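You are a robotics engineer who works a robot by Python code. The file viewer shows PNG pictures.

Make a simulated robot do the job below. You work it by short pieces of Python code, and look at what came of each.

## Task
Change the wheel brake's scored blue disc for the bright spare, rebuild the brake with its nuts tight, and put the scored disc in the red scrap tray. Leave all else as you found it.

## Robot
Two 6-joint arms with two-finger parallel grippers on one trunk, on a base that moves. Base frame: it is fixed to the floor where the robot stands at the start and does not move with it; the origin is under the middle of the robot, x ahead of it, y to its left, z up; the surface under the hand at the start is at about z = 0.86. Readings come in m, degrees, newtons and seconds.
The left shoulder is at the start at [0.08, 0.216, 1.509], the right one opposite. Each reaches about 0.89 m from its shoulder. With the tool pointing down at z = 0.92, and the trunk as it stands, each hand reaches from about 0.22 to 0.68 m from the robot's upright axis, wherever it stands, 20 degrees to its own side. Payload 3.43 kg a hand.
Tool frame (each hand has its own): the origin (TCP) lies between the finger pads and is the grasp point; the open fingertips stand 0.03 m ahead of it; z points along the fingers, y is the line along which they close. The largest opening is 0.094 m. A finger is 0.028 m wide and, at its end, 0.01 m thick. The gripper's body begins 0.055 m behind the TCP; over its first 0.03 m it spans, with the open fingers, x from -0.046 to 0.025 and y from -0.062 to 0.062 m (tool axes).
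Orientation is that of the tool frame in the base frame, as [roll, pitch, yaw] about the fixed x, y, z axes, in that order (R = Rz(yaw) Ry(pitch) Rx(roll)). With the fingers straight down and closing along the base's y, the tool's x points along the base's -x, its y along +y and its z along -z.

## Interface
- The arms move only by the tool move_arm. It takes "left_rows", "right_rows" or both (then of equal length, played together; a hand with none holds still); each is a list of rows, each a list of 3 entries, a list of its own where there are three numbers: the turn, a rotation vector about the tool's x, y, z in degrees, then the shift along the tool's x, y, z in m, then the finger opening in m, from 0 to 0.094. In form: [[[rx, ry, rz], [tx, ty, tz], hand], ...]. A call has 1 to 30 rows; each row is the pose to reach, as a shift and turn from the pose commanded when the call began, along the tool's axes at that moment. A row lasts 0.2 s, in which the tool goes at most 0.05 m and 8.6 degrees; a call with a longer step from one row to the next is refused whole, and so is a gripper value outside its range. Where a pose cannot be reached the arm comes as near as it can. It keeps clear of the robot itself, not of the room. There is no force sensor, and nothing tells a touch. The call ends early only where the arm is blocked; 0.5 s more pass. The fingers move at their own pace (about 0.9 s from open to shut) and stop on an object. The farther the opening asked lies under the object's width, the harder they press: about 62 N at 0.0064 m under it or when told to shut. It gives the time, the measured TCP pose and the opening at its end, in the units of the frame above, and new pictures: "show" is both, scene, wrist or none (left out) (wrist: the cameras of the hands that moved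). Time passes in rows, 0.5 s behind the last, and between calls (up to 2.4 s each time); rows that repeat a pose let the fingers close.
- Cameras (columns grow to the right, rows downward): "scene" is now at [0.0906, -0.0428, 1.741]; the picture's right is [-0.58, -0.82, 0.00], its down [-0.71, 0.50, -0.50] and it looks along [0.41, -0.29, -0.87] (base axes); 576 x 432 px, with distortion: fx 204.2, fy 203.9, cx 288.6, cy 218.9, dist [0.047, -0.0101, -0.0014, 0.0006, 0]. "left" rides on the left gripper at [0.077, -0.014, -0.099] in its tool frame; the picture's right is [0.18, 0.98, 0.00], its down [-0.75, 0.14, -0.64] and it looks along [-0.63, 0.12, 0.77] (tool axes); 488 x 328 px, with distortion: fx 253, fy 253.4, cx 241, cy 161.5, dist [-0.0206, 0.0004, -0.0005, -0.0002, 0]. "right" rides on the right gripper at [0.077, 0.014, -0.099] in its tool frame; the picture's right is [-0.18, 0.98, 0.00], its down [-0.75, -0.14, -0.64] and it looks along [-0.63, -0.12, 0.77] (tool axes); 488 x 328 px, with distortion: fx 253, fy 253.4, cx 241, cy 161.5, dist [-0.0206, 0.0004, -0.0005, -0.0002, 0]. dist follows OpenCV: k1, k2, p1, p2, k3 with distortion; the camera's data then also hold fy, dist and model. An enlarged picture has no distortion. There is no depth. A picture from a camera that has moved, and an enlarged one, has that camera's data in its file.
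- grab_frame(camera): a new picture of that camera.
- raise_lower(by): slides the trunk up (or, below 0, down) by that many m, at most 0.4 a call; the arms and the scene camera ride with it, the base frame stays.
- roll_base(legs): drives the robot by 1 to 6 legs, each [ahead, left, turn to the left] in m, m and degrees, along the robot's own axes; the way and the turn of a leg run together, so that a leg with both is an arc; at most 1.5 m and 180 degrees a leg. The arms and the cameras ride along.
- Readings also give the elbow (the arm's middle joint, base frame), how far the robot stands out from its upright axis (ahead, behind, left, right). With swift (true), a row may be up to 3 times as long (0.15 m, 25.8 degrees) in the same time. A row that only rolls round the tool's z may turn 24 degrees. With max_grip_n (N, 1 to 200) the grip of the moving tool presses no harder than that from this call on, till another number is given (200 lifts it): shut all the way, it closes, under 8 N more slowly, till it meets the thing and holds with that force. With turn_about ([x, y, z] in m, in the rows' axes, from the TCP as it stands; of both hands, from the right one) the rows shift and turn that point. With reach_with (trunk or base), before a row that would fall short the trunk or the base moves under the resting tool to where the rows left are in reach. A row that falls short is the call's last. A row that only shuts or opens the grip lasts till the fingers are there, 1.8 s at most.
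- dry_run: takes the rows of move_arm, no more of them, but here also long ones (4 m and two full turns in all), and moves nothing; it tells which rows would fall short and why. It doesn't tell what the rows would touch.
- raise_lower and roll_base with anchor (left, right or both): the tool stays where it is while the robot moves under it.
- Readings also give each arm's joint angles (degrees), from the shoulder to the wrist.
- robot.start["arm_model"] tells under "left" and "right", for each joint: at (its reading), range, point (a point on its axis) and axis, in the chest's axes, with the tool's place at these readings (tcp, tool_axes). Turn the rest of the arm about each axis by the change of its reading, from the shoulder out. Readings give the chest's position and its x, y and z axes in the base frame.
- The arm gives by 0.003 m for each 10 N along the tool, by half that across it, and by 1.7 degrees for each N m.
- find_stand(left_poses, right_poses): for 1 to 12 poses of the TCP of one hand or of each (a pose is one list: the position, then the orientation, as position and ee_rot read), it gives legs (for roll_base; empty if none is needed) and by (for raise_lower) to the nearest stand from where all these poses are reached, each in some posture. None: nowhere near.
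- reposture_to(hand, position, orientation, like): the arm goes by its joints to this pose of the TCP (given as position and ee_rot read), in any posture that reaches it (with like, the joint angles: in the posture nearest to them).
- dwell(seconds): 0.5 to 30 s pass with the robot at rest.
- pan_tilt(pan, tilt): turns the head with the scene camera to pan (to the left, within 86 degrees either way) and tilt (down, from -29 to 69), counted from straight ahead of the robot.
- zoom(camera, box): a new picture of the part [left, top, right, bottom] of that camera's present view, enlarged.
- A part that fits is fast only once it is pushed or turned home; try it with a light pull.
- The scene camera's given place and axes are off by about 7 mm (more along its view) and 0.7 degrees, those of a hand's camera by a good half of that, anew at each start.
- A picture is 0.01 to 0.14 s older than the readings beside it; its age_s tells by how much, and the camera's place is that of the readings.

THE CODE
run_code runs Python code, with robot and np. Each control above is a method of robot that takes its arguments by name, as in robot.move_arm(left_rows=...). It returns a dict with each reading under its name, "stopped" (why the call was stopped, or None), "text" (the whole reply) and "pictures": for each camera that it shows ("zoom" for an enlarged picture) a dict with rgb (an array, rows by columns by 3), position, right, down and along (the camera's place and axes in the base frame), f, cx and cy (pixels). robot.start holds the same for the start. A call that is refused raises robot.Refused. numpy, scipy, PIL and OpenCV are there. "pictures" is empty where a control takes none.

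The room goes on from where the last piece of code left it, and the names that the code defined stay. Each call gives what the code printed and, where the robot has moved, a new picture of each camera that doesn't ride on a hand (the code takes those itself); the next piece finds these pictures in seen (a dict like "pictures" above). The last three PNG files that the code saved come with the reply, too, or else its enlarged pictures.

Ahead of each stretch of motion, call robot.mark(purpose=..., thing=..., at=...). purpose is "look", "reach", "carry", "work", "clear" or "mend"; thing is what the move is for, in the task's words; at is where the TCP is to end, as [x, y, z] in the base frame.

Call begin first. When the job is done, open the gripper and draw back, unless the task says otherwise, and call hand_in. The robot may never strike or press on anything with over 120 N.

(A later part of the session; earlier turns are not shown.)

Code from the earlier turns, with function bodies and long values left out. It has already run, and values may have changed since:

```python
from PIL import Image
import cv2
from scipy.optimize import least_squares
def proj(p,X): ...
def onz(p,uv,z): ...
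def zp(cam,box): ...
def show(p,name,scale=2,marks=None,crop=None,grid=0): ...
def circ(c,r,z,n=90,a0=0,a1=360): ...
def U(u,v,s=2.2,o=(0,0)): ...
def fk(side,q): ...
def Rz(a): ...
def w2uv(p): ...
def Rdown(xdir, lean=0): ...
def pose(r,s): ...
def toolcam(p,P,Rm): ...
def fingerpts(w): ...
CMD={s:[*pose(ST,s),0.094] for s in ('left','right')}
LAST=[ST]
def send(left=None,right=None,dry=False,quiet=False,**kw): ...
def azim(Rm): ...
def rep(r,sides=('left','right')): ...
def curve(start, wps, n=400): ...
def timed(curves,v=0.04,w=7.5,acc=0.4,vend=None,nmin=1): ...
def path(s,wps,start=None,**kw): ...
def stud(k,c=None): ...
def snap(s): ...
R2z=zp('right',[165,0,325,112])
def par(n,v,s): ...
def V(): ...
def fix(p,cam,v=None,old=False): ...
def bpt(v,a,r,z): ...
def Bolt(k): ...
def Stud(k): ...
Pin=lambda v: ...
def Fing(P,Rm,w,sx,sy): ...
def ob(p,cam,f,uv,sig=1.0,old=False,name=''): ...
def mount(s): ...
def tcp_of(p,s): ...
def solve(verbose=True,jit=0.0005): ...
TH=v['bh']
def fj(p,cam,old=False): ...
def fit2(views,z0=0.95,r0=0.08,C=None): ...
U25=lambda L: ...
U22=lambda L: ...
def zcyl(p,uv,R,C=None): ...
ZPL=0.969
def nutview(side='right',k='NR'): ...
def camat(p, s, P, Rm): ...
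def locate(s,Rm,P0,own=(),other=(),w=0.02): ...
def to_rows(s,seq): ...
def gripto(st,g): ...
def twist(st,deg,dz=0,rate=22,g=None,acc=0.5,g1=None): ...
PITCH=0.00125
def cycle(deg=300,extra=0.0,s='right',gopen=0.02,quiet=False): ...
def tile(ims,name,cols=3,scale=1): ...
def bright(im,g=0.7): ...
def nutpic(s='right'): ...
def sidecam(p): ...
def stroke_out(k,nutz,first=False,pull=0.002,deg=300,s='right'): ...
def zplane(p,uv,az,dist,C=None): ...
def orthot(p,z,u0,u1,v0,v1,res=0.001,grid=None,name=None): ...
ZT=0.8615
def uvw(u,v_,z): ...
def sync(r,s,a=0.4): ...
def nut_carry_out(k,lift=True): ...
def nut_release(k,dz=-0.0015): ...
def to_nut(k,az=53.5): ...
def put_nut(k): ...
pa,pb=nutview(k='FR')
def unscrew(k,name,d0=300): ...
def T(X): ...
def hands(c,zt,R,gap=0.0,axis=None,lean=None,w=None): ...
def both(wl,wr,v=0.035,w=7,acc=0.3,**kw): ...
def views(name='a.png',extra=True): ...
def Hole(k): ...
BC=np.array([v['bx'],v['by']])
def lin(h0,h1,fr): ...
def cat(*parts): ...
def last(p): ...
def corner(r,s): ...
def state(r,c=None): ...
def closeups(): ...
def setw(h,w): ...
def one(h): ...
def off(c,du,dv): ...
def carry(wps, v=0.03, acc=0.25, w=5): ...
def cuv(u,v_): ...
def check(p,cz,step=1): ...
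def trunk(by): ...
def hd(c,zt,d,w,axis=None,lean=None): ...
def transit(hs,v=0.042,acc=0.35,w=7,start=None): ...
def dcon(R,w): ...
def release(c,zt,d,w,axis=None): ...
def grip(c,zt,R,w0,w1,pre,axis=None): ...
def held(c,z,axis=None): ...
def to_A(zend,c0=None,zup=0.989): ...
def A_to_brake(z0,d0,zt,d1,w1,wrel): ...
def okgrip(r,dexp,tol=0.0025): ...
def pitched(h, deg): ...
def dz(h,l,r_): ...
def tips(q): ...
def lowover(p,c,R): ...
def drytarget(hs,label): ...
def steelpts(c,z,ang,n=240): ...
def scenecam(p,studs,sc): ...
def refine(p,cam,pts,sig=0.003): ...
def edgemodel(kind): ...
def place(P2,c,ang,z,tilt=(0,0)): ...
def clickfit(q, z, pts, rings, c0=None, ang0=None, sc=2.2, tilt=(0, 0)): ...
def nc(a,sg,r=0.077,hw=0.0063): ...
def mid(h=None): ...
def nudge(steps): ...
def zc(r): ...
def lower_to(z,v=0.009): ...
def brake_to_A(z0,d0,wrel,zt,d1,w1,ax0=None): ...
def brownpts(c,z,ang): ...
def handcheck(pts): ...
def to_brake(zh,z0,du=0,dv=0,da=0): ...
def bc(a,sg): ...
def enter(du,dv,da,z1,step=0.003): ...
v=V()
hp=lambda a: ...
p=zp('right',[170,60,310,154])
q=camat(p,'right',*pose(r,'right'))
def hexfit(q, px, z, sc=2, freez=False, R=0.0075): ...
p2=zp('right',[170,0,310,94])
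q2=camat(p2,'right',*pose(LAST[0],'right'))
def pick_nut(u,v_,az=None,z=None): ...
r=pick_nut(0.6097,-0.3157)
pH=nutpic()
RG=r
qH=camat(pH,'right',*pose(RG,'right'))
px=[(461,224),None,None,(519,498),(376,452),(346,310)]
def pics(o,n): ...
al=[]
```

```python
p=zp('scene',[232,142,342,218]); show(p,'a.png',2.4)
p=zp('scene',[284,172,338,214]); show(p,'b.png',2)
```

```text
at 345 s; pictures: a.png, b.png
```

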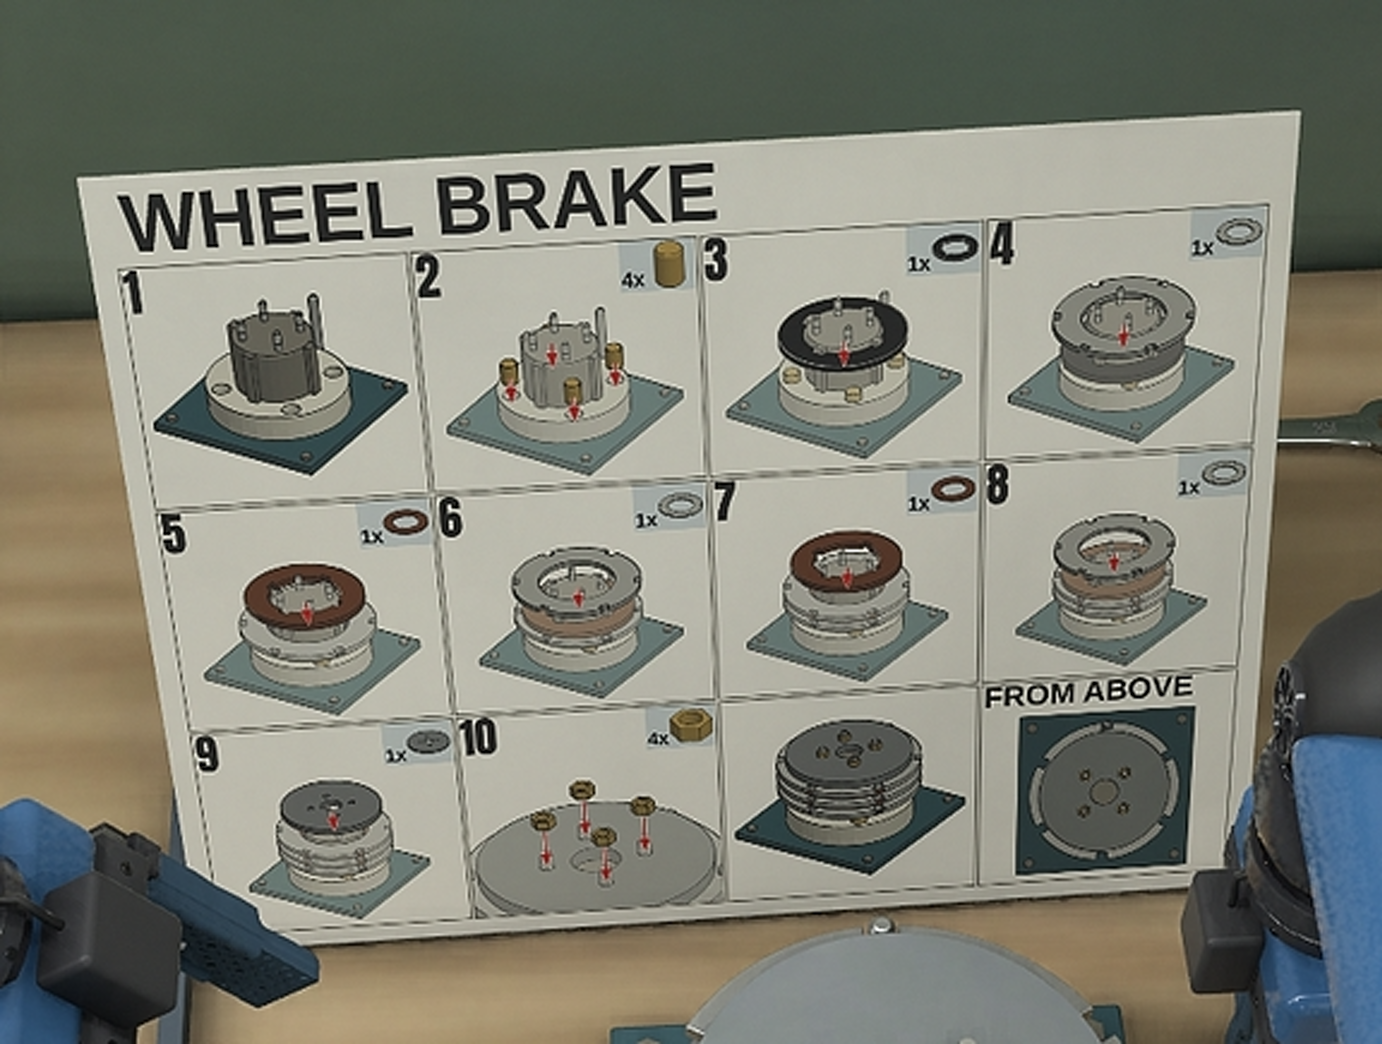

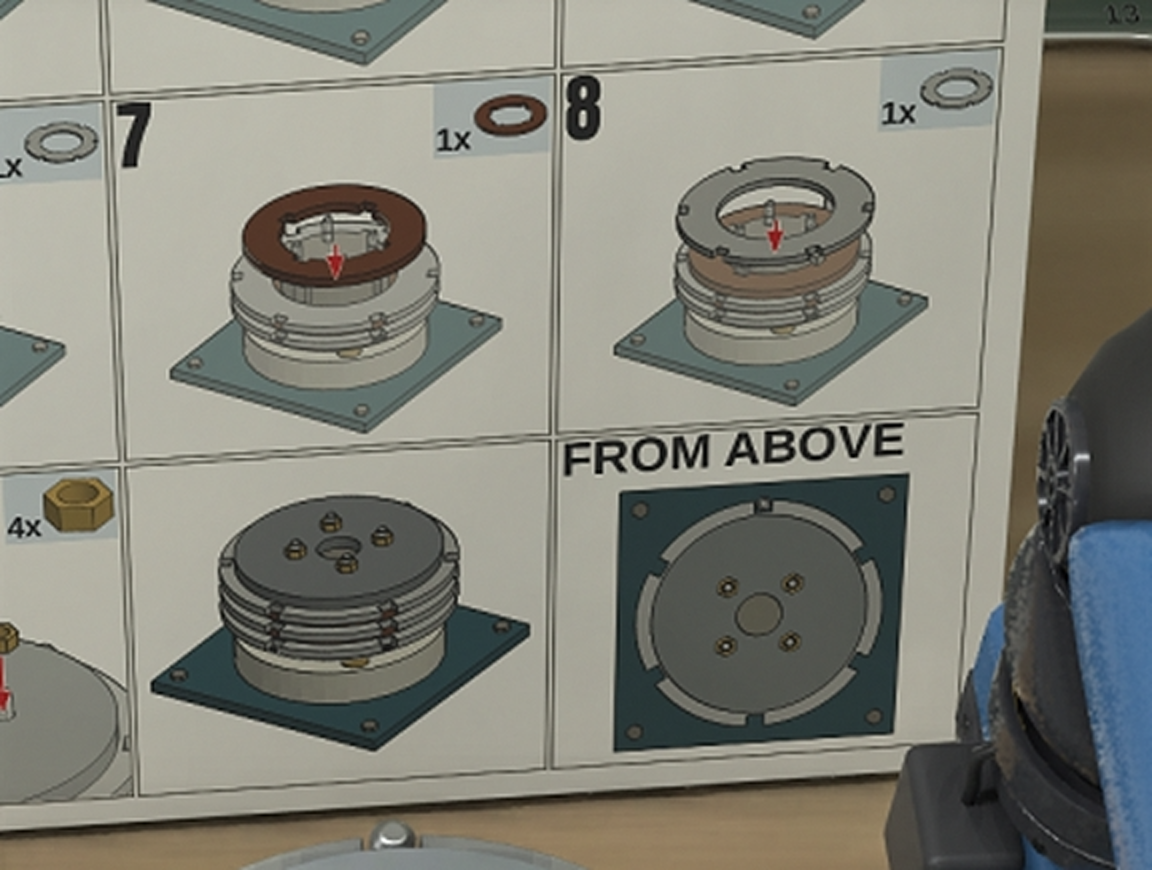

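```python
AZ0={'FR':349.0,'NL':353.0,'FL':353.0,'NR':352.0}
def nut_carry_in(k,zh=1.0148):
    st=CMD['right']; u,v_,_=w2uv(st[0]); a1=azim(st[1])%360; az0=AZ0[k]; xy=Stud(k)(V())[:2]
    wp=[(uvw(u,v_,0.91),st[1],0.0),(uvw(u-0.001,v_,0.952),Rdown(a1+5),0.0),(uvw(0.583,-0.29 if v_>-0.36 else -0.30,1.016),Rdown(a1+(az0-a1)*0.45),0.0)]
    d=xy-uvw(0.583,-0.29,0)[:2]; d/=np.linalg.norm(d)
    wp+=[(np.array([*(xy-0.02*d),1.0235]),Rdown(az0-9),0.0),(np.array([*xy,zh+0.003]),Rdown(az0-0.5),0.0),(np.array([*xy,zh]),Rdown(az0),0.0)]
    return path('right',wp,v=0.04,w=8.2,acc=0.3)
seq=nut_carry_in('FR')
for q_ in seq: print(np.round(w2uv(q_[0]),4),round(azim(q_[1]),1),'r %.3f'%np.linalg.norm(q_[0][:2]-BC))
check({'right':seq},1.494)
```

```text
[ 0.6097 -0.3157  0.8993] 257.4 r 0.167
[ 0.6097 -0.3157  0.9166] 258.2 r 0.167
[ 0.609  -0.3157  0.9447] 261.5 r 0.167
[ 0.6066 -0.3147  0.9646] 268.5 r 0.165
[ 0.6007 -0.311   0.982 ] 276.3 r 0.159
[ 0.5931 -0.3051  0.9983] 284.1 r 0.151
[ 0.5864 -0.2975  1.0107] 291.9 r 0.142
[ 0.5827 -0.2887  1.0163] 299.7 r 0.132
[ 0.5803 -0.2766  1.0187] 307.5 r 0.120
[ 0.5774 -0.2609  1.0207] 315.2 r 0.104
[ 0.5743 -0.2433  1.0221] 323.0 r 0.087
[ 0.5711 -0.2252  1.0231] 330.8 r 0.069
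[ 0.5681 -0.2085  1.0235] 338.4 r 0.053
[ 0.5653 -0.1931  1.022 ] 344.2 r 0.038
[ 0.564  -0.1859  1.0187] 347.8 r 0.032
[ 0.564  -0.1856  1.0148] 349.0 r 0.032
1.494 {'right': 'wrist -110.4 elbow 65.9 q7 -167..-93 err 0.0000'}
at 345 s; pictures: none, as the robot has not moved
```

```python
robot.mark(purpose='carry',thing='nut',at=[float(x) for x in (*Stud('FR')(v)[:2],1.004)])
r=send(right=seq)
def studview(r,name='a.png'):
    p=zp('right',[130,10,370,171]); q=camat(p,'right',*pose(r,'right'))
    show(q,name,2.4,marks=[(np.vstack([circ(Stud(k)(v),0.003,v['zstud'],12) for k in AZ0]),(255,0,0))]); return q
qS=studview(r)
pH2=nutpic(); show(pH2,'b.png',2)
pL=zp('left',[175,115,275,185]); qL=camat(pL,'left',*pose(r,'left')); show(qL,'c.png',2.4,marks=[(np.vstack([circ(Stud(k)(v),0.003,v['zstud'],12) for k in AZ0]),(255,0,0))])
```

```text
t348.2 right [ 0.5103 -0.3053  1.0148] az 349.1 err mm [ 0.3 -1.3  0. ] deg [-0.22 -0.06  0.1 ] grip 0.0119 q [-14.7, 14.2, 0.0, 94.7, -0.1, -108.8, -167.3] chest 1.494
at 348 s; pictures: scene, a.png, b.png, c.png
```

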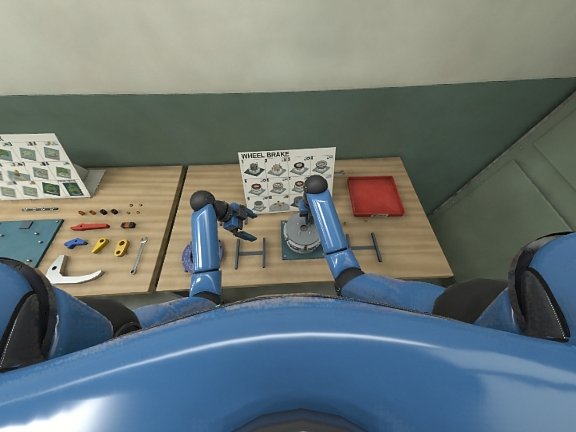

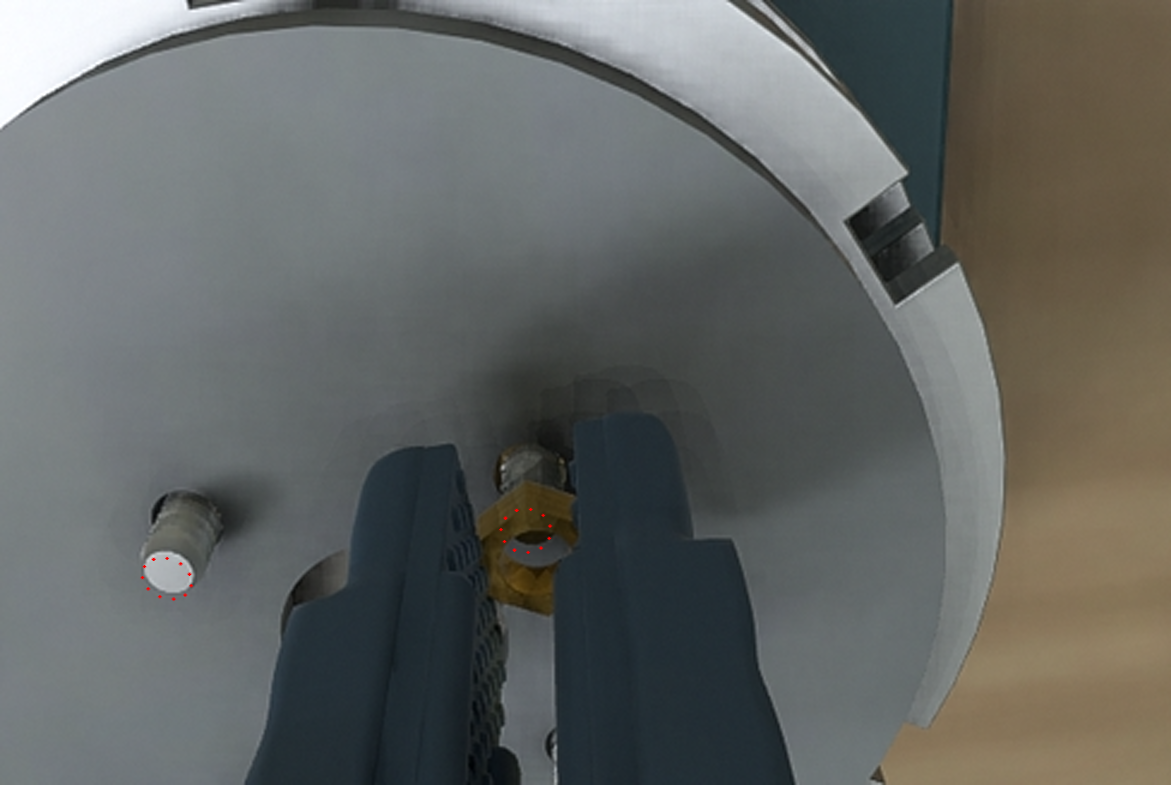

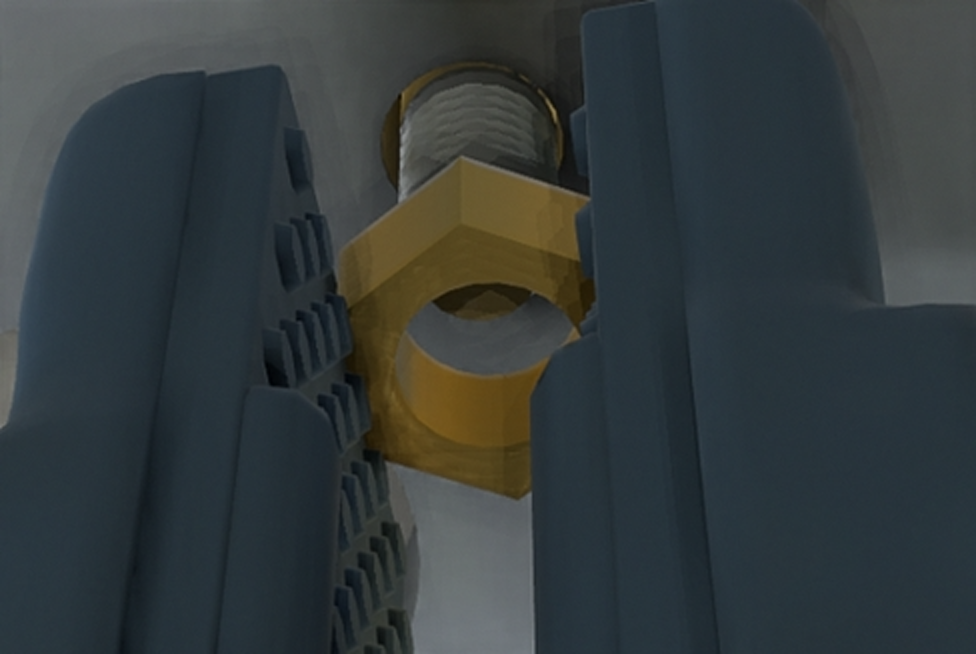

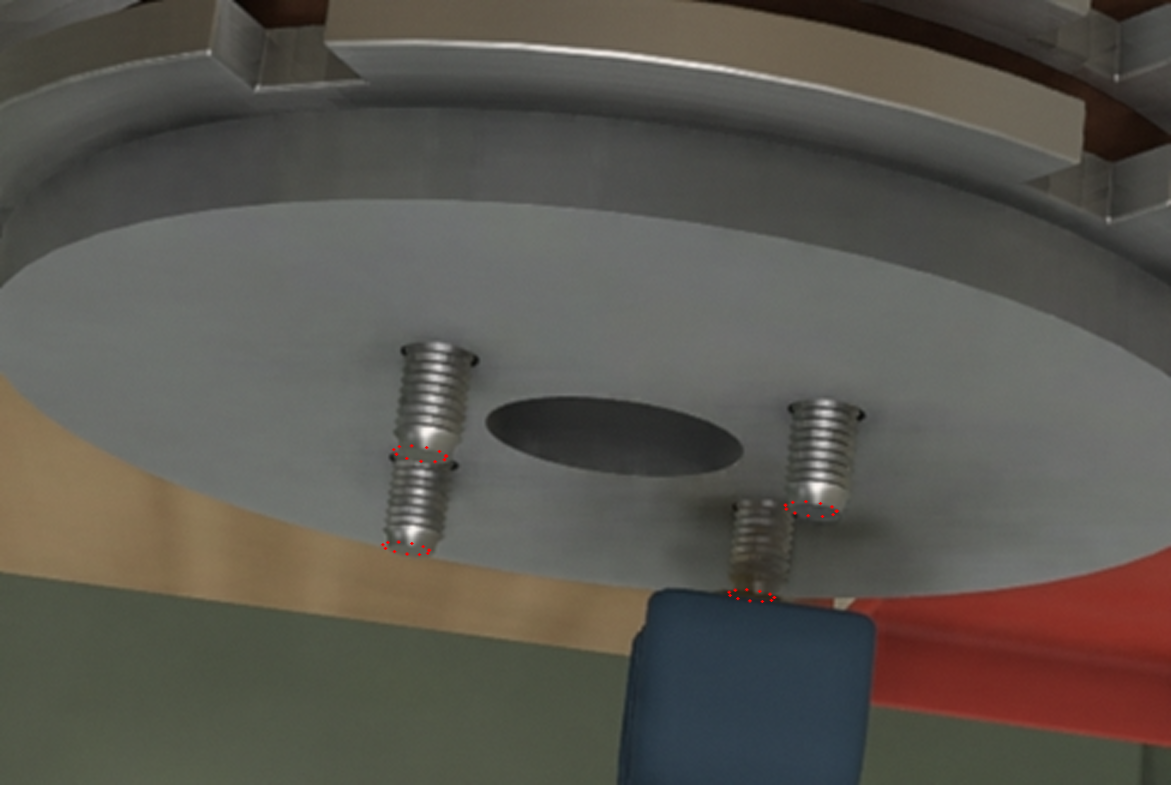

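```python
P,Rm=pose(r,'right'); qH2=camat(pH2,'right',P,Rm)
x=hexfit(qH2,[(461,224),None,None,(519,498),(376,452),(346,310)],P[2]-0.024)
nc=np.array([x[0],x[1],0]); print('nut - stud (model) mm',np.round(T(nc-[*Stud('FR')(v)[:2],0])*1000,2))
show(qH2,'a.png',2,marks=[(circ(nc,0.003,v['zstud'],40),(255,0,0)),(circ(nc,0.004,ZPL,40),(0,255,0)),(circ(nc,0.0041,P[2]-0.024,40),(0,255,255)),(circ(nc,0.0041,P[2]-0.0305,40),(255,0,255))])
X=onz(qS,[U(169,571,2.4)],v['zstud'])[0]; print('FL seen - model',np.round(T(X-Stud('FL')(v))*1000,2))
```

```text
hex uv [ 0.5652 -0.1875  0.9908] corner az 48.6 (table 1.2) res 3.5
nut - stud (model) mm [[ 1.3 -1.9  0. ]]
FL seen - model [[ 1.  -0.7  0. ]]
at 348 s; pictures: a.png
```

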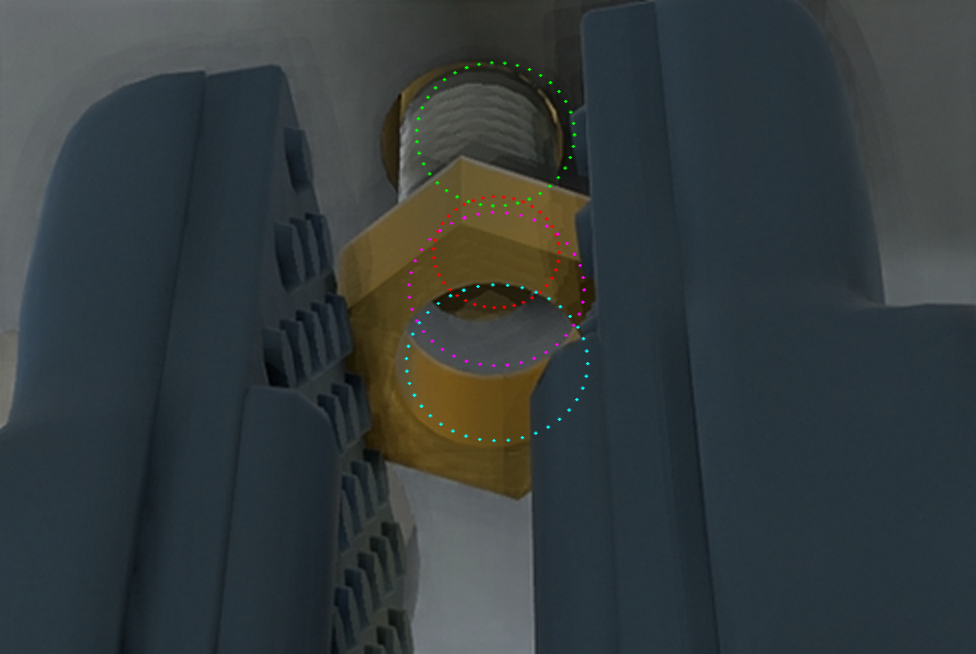

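```python
st=CMD['right']; Pt=st[0]+uvw(0,0.0005,0)
seq=[(np.array([*Pt[:2],z]),st[1],0.0) for z in (1.0128,1.0095,1.0065,1.004)]
r=send(right=seq)
def nutlook(r,tag=''):
    pH=nutpic(); pL=zp('left',[195,135,275,189])
    tile([bright(pH['rgb'],.7),bright(pL['rgb'],.8)],'a.png',2,1.4); return pH,pL
A1=nutlook(r)
```

```text
t349.2 right [ 0.5108 -0.3037  1.0063] az 349.1 err mm [ 0.7 -0.2  2.3] deg [-0.23 -0.16  0.1 ] grip 0.0119 q [-14.7, 14.1, 0.0, 93.4, -0.2, -107.2, -167.2] chest 1.4942
at 349 s; pictures: scene, a.png
```

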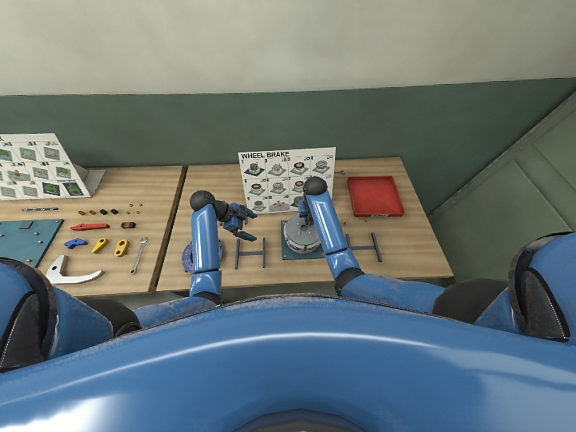

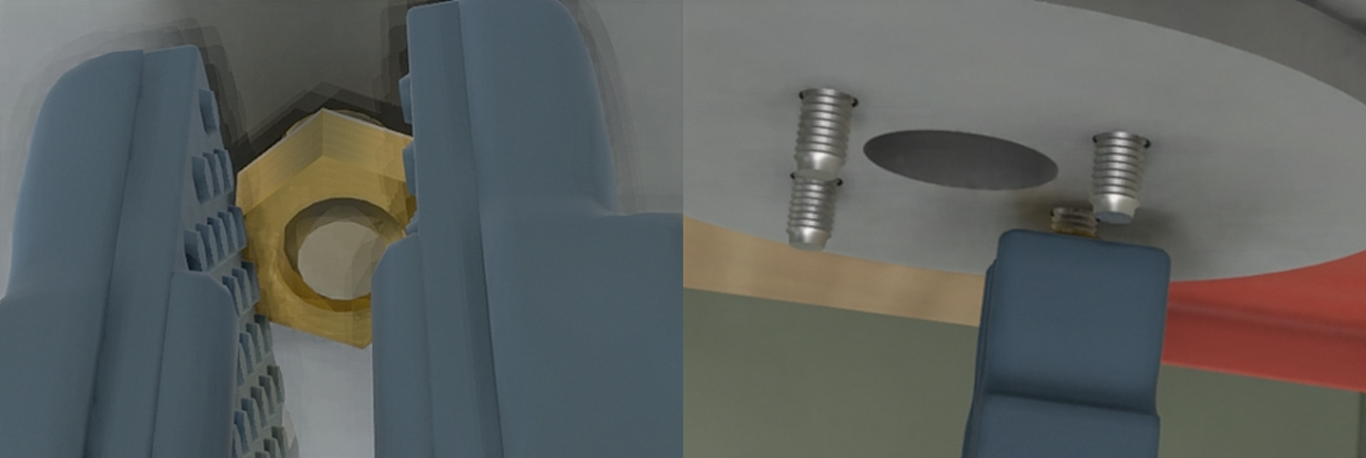

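```python
robot.mark(purpose='work',thing='nut',at=[float(x) for x in (*Stud('FR')(v)[:2],1.0)])
seq=twist(CMD['right'],-300,-PITCH*300/360,rate=23.5,acc=0.9)
r=send(right=seq)
A2=nutlook(r)
```

```text
t352.4 right [ 0.5119 -0.3024  1.0054] az 49.3 err mm [1.8 1.1 2.4] deg [0.28 0.02 0.3 ] grip 0.0119 q [-14.6, 14.3, 0.0, 92.9, 0.1, -107.2, 132.4] chest 1.4938
at 352 s; pictures: scene, a.png
```

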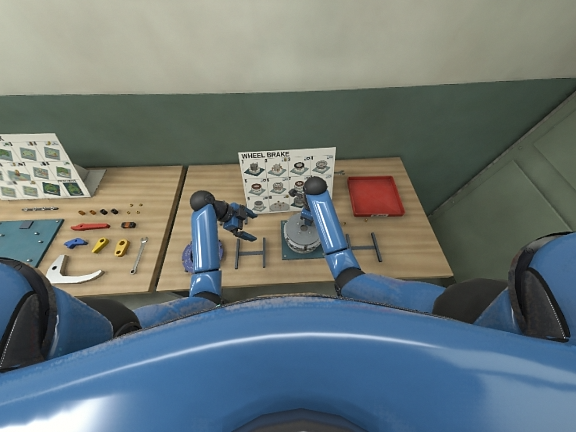

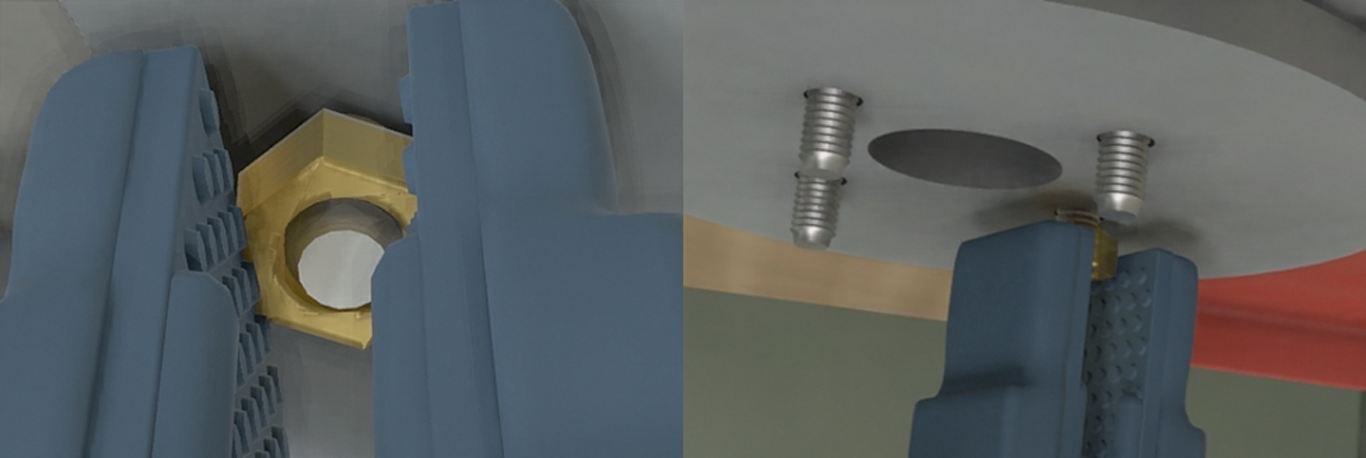

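```python
def stroke_in(k,zt,deg=300,back=300,quiet=False):
    xy=Stud(k)(V())[:2]+SOFF; st=CMD['right']
    seq=gripto(st,0.02); tw=twist(seq[-1],back,0,rate=23.5,acc=0.9)
    seq+=[(st[0]+(np.array([*xy,zt])-st[0])*(i+1)/len(tw),q[1],q[2]) for i,q in enumerate(tw)]
    seq+=gripto(seq[-1],0.0); seq+=twist(seq[-1],-deg,-PITCH*deg/360,rate=23.5,acc=0.9)
    return send(right=seq,quiet=quiet)
SOFF=np.zeros(2)
r=stroke_in('FR',1.003); A3=nutlook(r); im3=np.array(Image.open('a.png'))
r=stroke_in('FR',1.0025); A4=nutlook(r); im4=np.array(Image.open('a.png'))
tile([im3,im4],'a.png',1)
```

```text
t360.0 right [ 0.5113 -0.3024  1.0023] az 49.2 err mm [1.3 1.6 0.3] deg [ 0.08 -0.07  0.2 ] grip 0.012 q [-14.6, 14.0, 0.0, 92.7, 0.1, -106.8, 132.5] chest 1.4938
t368.1 right [ 0.5111 -0.3027  1.0019] az 48.9 err mm [1.1 1.3 0.4] deg [-0.09  0.21 -0.1 ] grip 0.012 q [-14.6, 14.1, 0.0, 92.6, -0.1, -106.9, 132.8] chest 1.4943
at 368 s; pictures: scene, a.png
```

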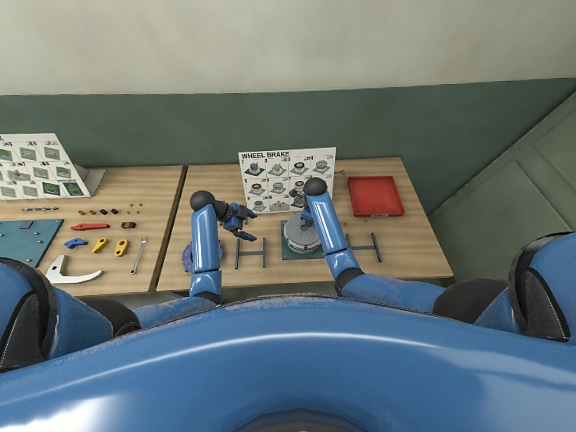

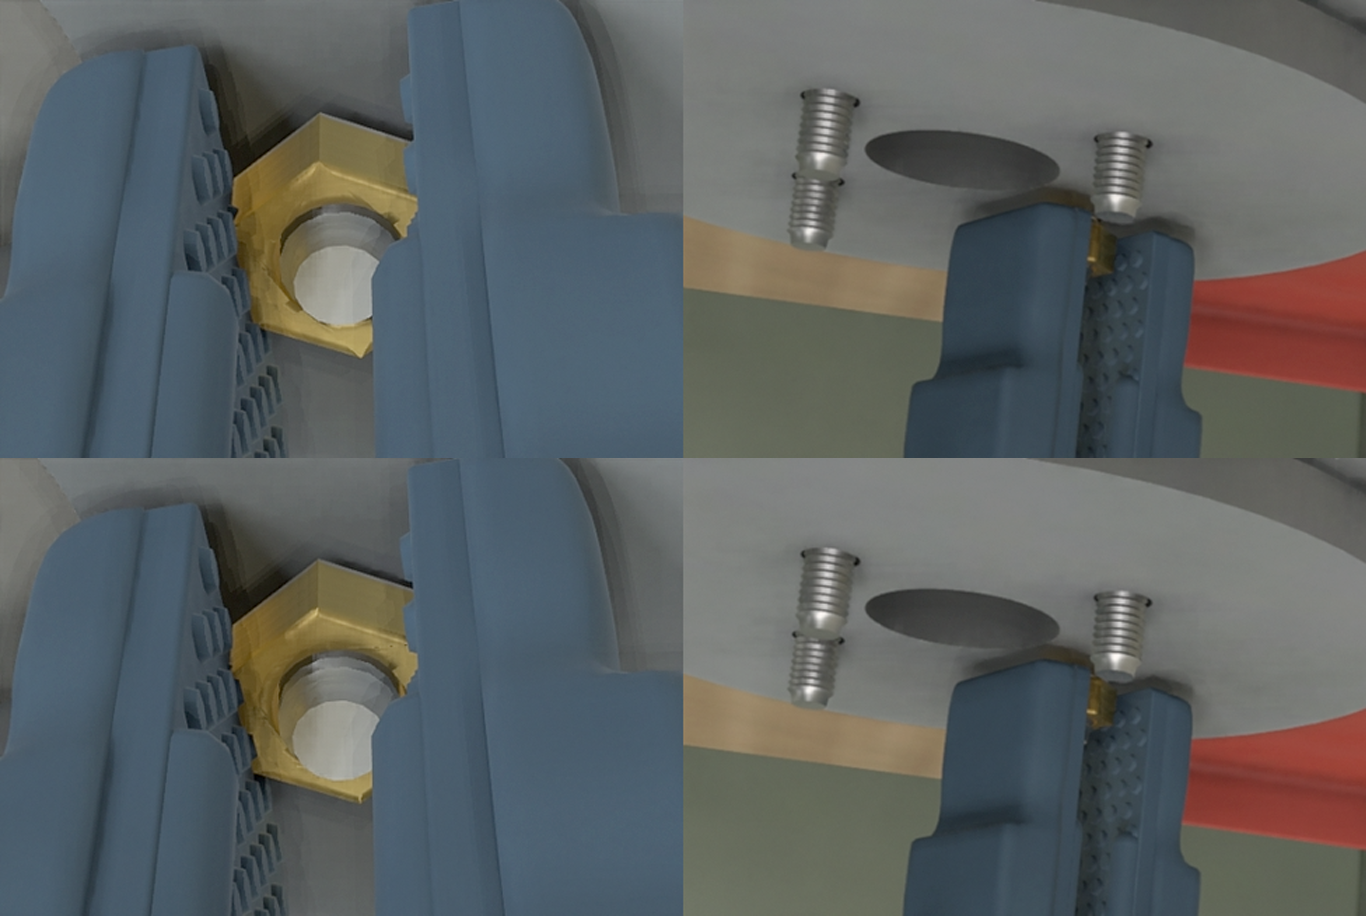

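```python
ims=[]
for A in (A1,A2,A3,A4):
    im=bright(A[0]['rgb'],.7)[60:270,150:320]; ims.append(cv2.resize(im,None,fx=3,fy=3,interpolation=cv2.INTER_CUBIC))
tile(ims,'a.png',2)
show(R2z,'b.png',2.4); show(pa,'c.png',2)
```

```text
at 368 s; pictures: a.png, b.png, c.png
```

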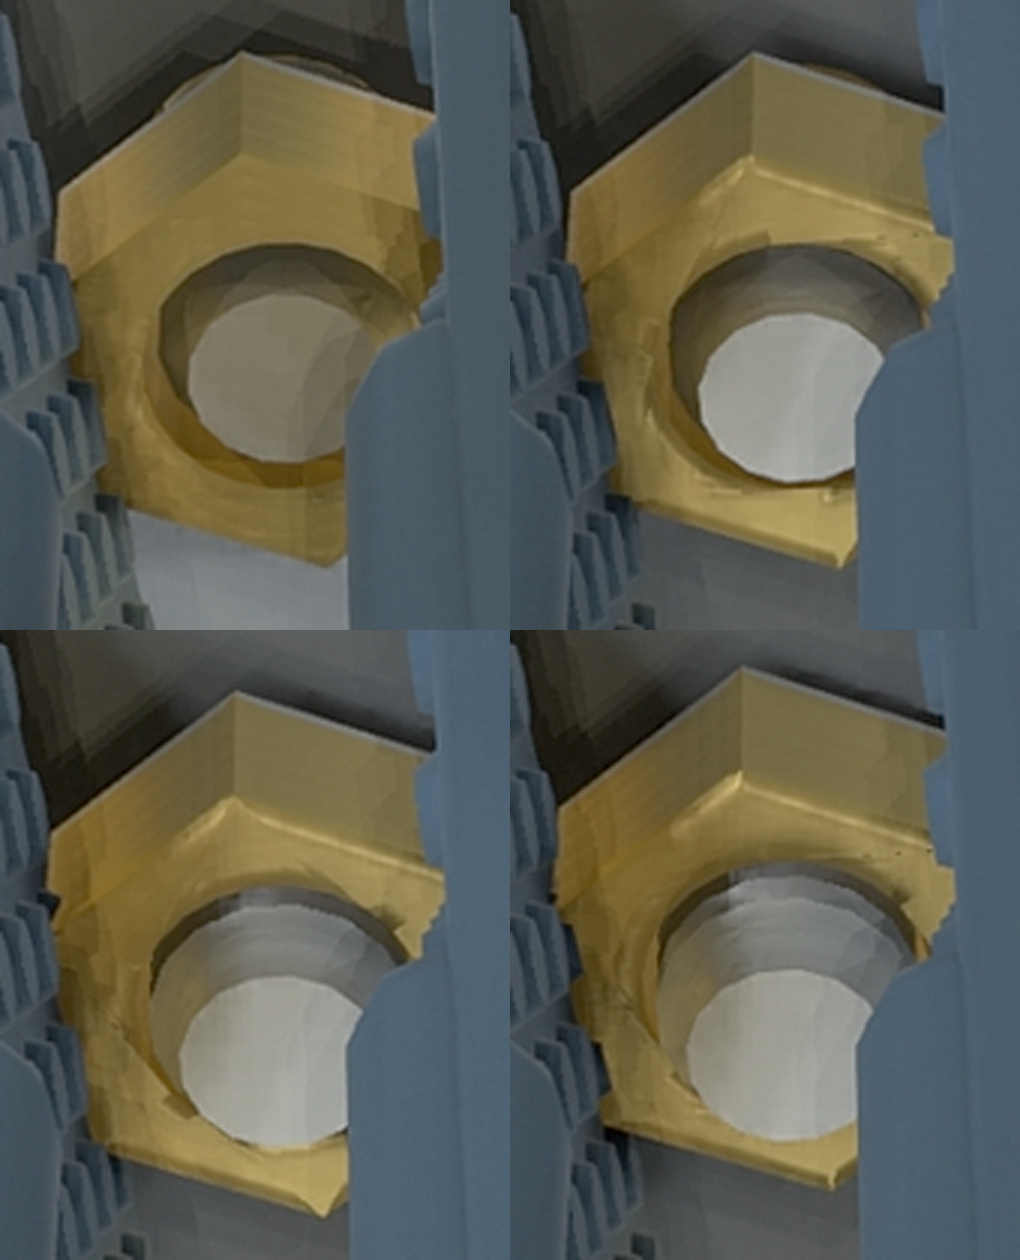

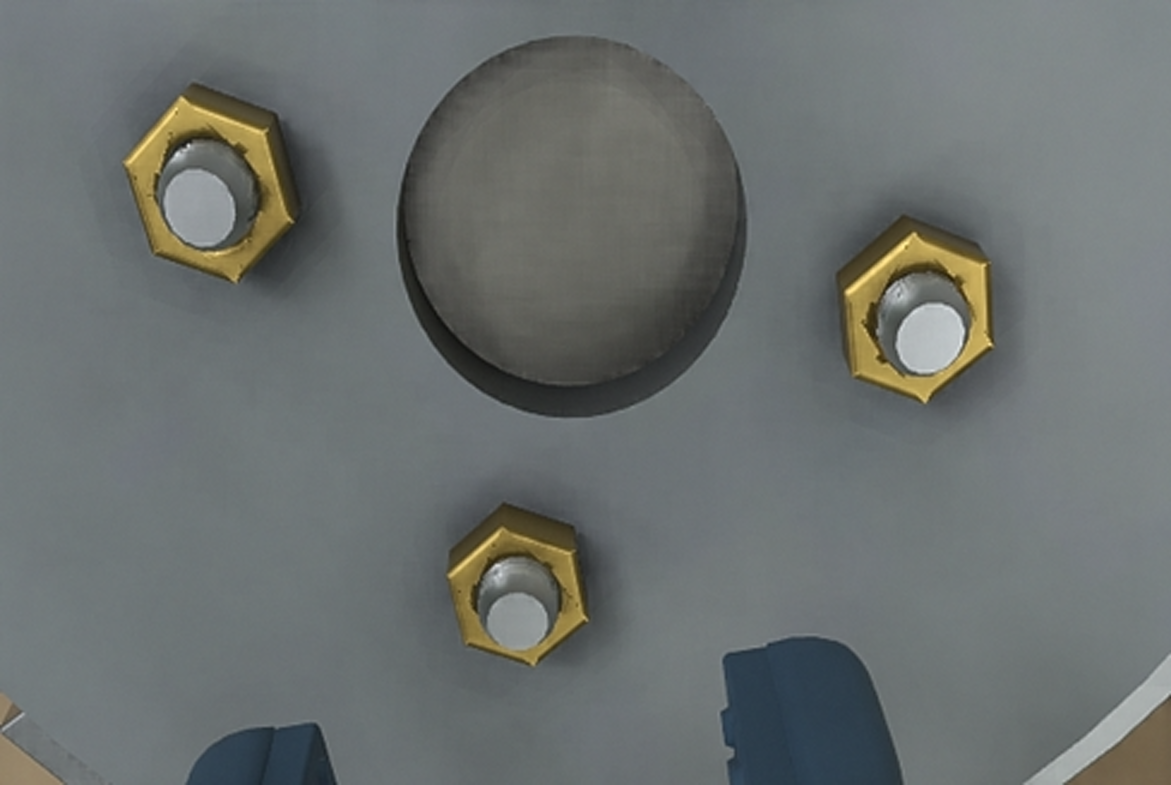

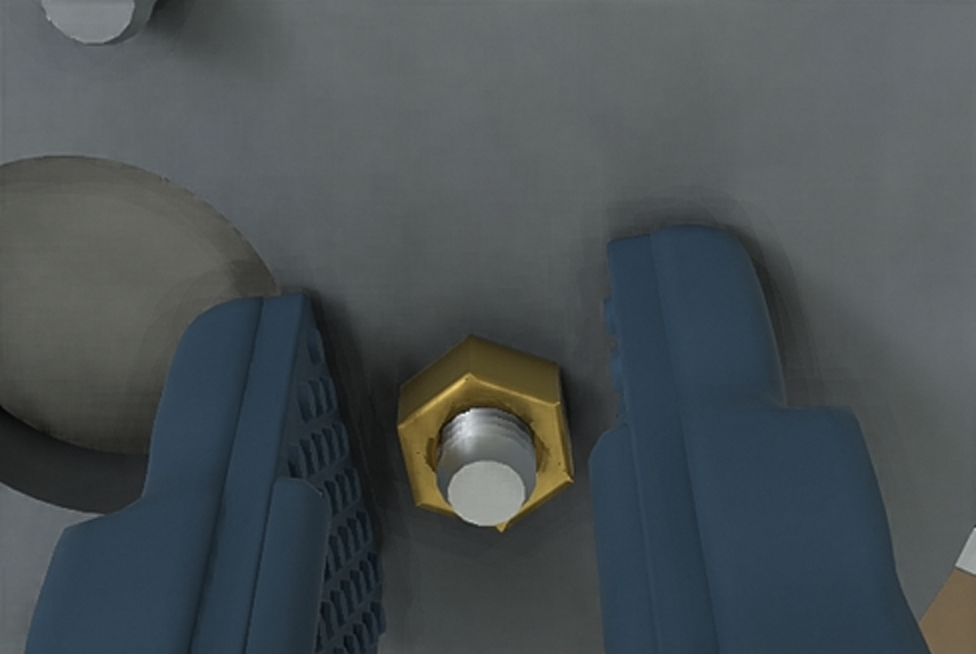

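```python
r=stroke_in('FR',1.002); A5=nutlook(r)
def nutbig(A,name='b.png'):
    im=bright(A['rgb'],.7)[50:280,150:320]; Image.fromarray(cv2.resize(im,None,fx=4,fy=4,interpolation=cv2.INTER_CUBIC)).save(name)
nutbig(A5[0])
```

```text
t375.3 right [ 0.5104 -0.3036  1.0011] az 49.0 err mm [0.4 0.4 0.1] deg [ 0.07  0.08 -0.  ] grip 0.012 q [-14.7, 14.0, 0.0, 92.5, 0.1, -106.5, 132.7] chest 1.4943
at 375 s; pictures: scene, a.png, b.png
```

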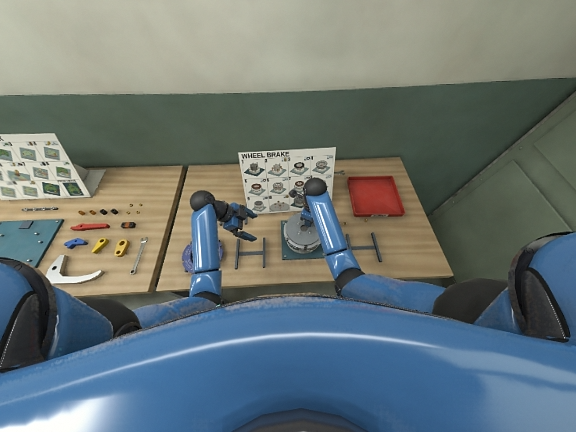

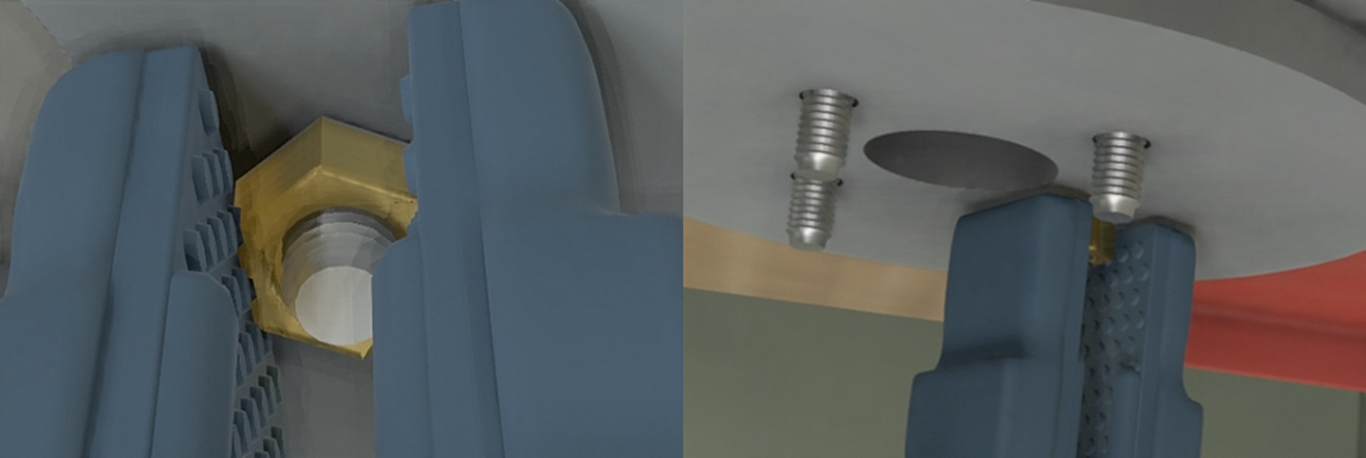

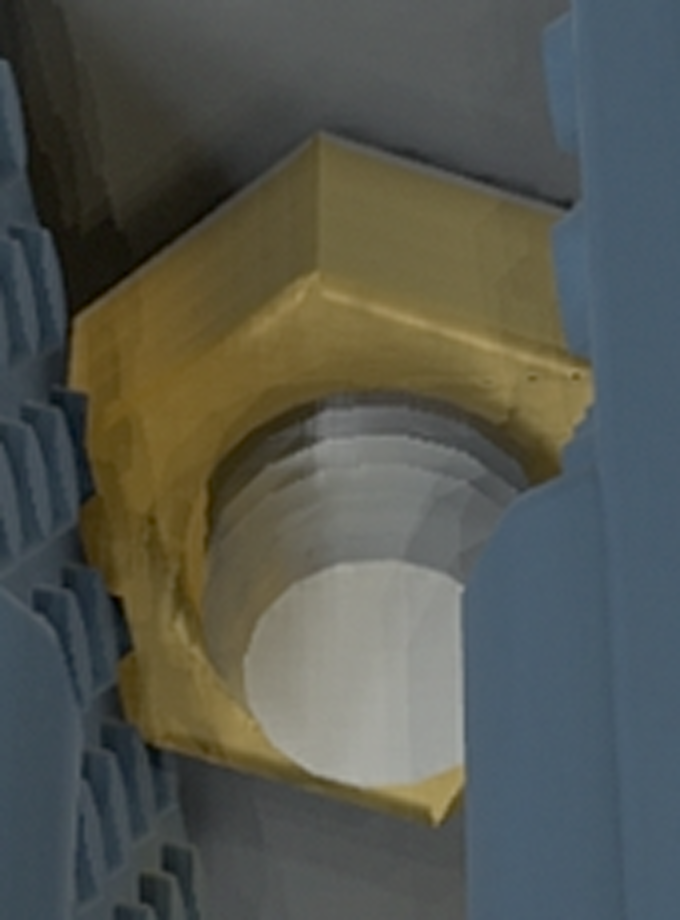

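```python
def lag(r):
    P,Rm=pose(r,'right'); return (azim(Rm)-azim(CMD['right'][1])+180)%360-180
def snug(step=12,n=6,lagmax=1.2,wmax=0.0126):
    for i in range(n):
        st=CMD['right']; m=max(1,int(round(step/6)))
        r=send(right=[(st[0]+[0,0,-PITCH*step/360*(j+1)/m],Rz(-step*(j+1)/m)@st[1],0.0) for j in range(m)],quiet=True)
        print('az cmd %.1f lag %.2f grip %.4f z %.4f q7 %.1f'%(azim(CMD['right'][1])%360,lag(r),r['right_grip_width'],r['right_position'][2],r['right_joint angles'][6]))
        if lag(r)>lagmax or r['right_grip_width']>wmax: break
    return r
r=stroke_in('FR',1.0018,deg=155); print(lag(r))
if lag(r)<1 and r['right_grip_width']<0.0125: r=snug(15,5)
A6=nutlook(r); nutbig(A6[0])
```

```text
t381.5 right [ 0.5102 -0.3032  1.001 ] az 194.1 err mm [ 0.2  0.8 -0.3] deg [-0.19  0.36  0.1 ] grip 0.012 q [-14.7, 14.1, 0.0, 92.4, -0.2, -106.7, -12.4] chest 1.4952
0.0999999999999659
az cmd 179.0 lag 0.10 grip 0.0120 z 1.0009 q7 2.8
az cmd 164.0 lag 0.10 grip 0.0120 z 1.0009 q7 17.7
az cmd 149.0 lag -0.00 grip 0.0120 z 1.0008 q7 32.9
az cmd 134.0 lag 0.10 grip 0.0120 z 1.0014 q7 47.5
az cmd 119.0 lag 0.20 grip 0.0120 z 1.0013 q7 62.7
at 385 s; pictures: scene, a.png, b.png
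```

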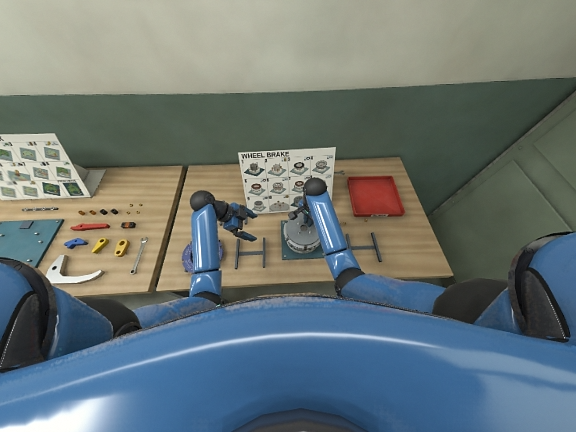

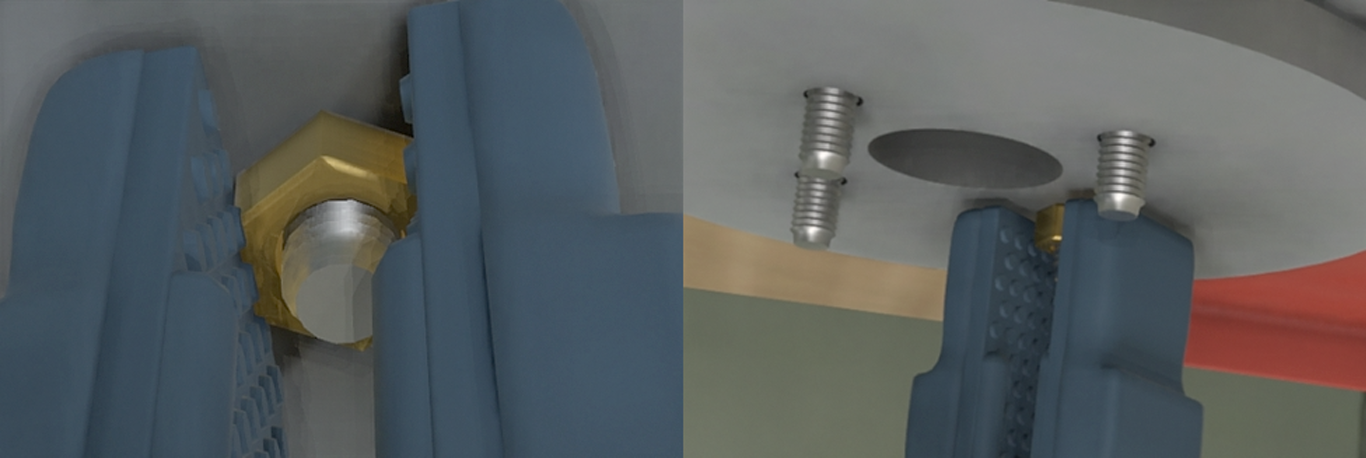

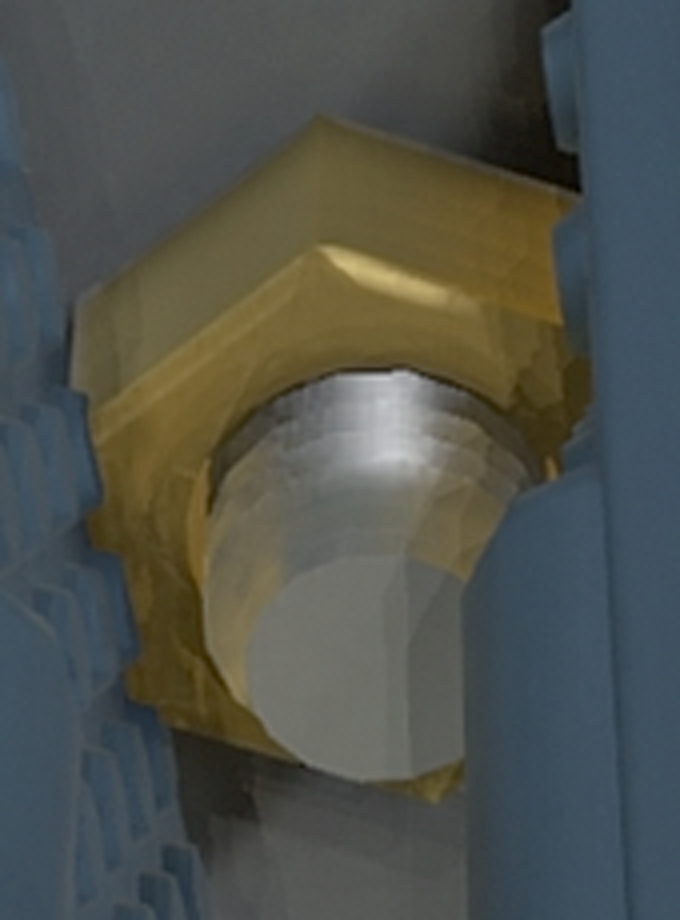

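```python
pz=zp('right',[215,108,265,141]); show(pz,'a.png',2.2)
pl2=zp('left',[218,148,262,178]); Image.fromarray(cv2.resize(bright(pl2['rgb'],.7),None,fx=2.2,fy=2.2,interpolation=cv2.INTER_CUBIC)).save('b.png')
pl3=zp('left',[175,125,275,195]); tile([pb['rgb'],pl3['rgb']],'c.png',1,2)
```

```text
at 385 s; pictures: a.png, b.png, c.png
```

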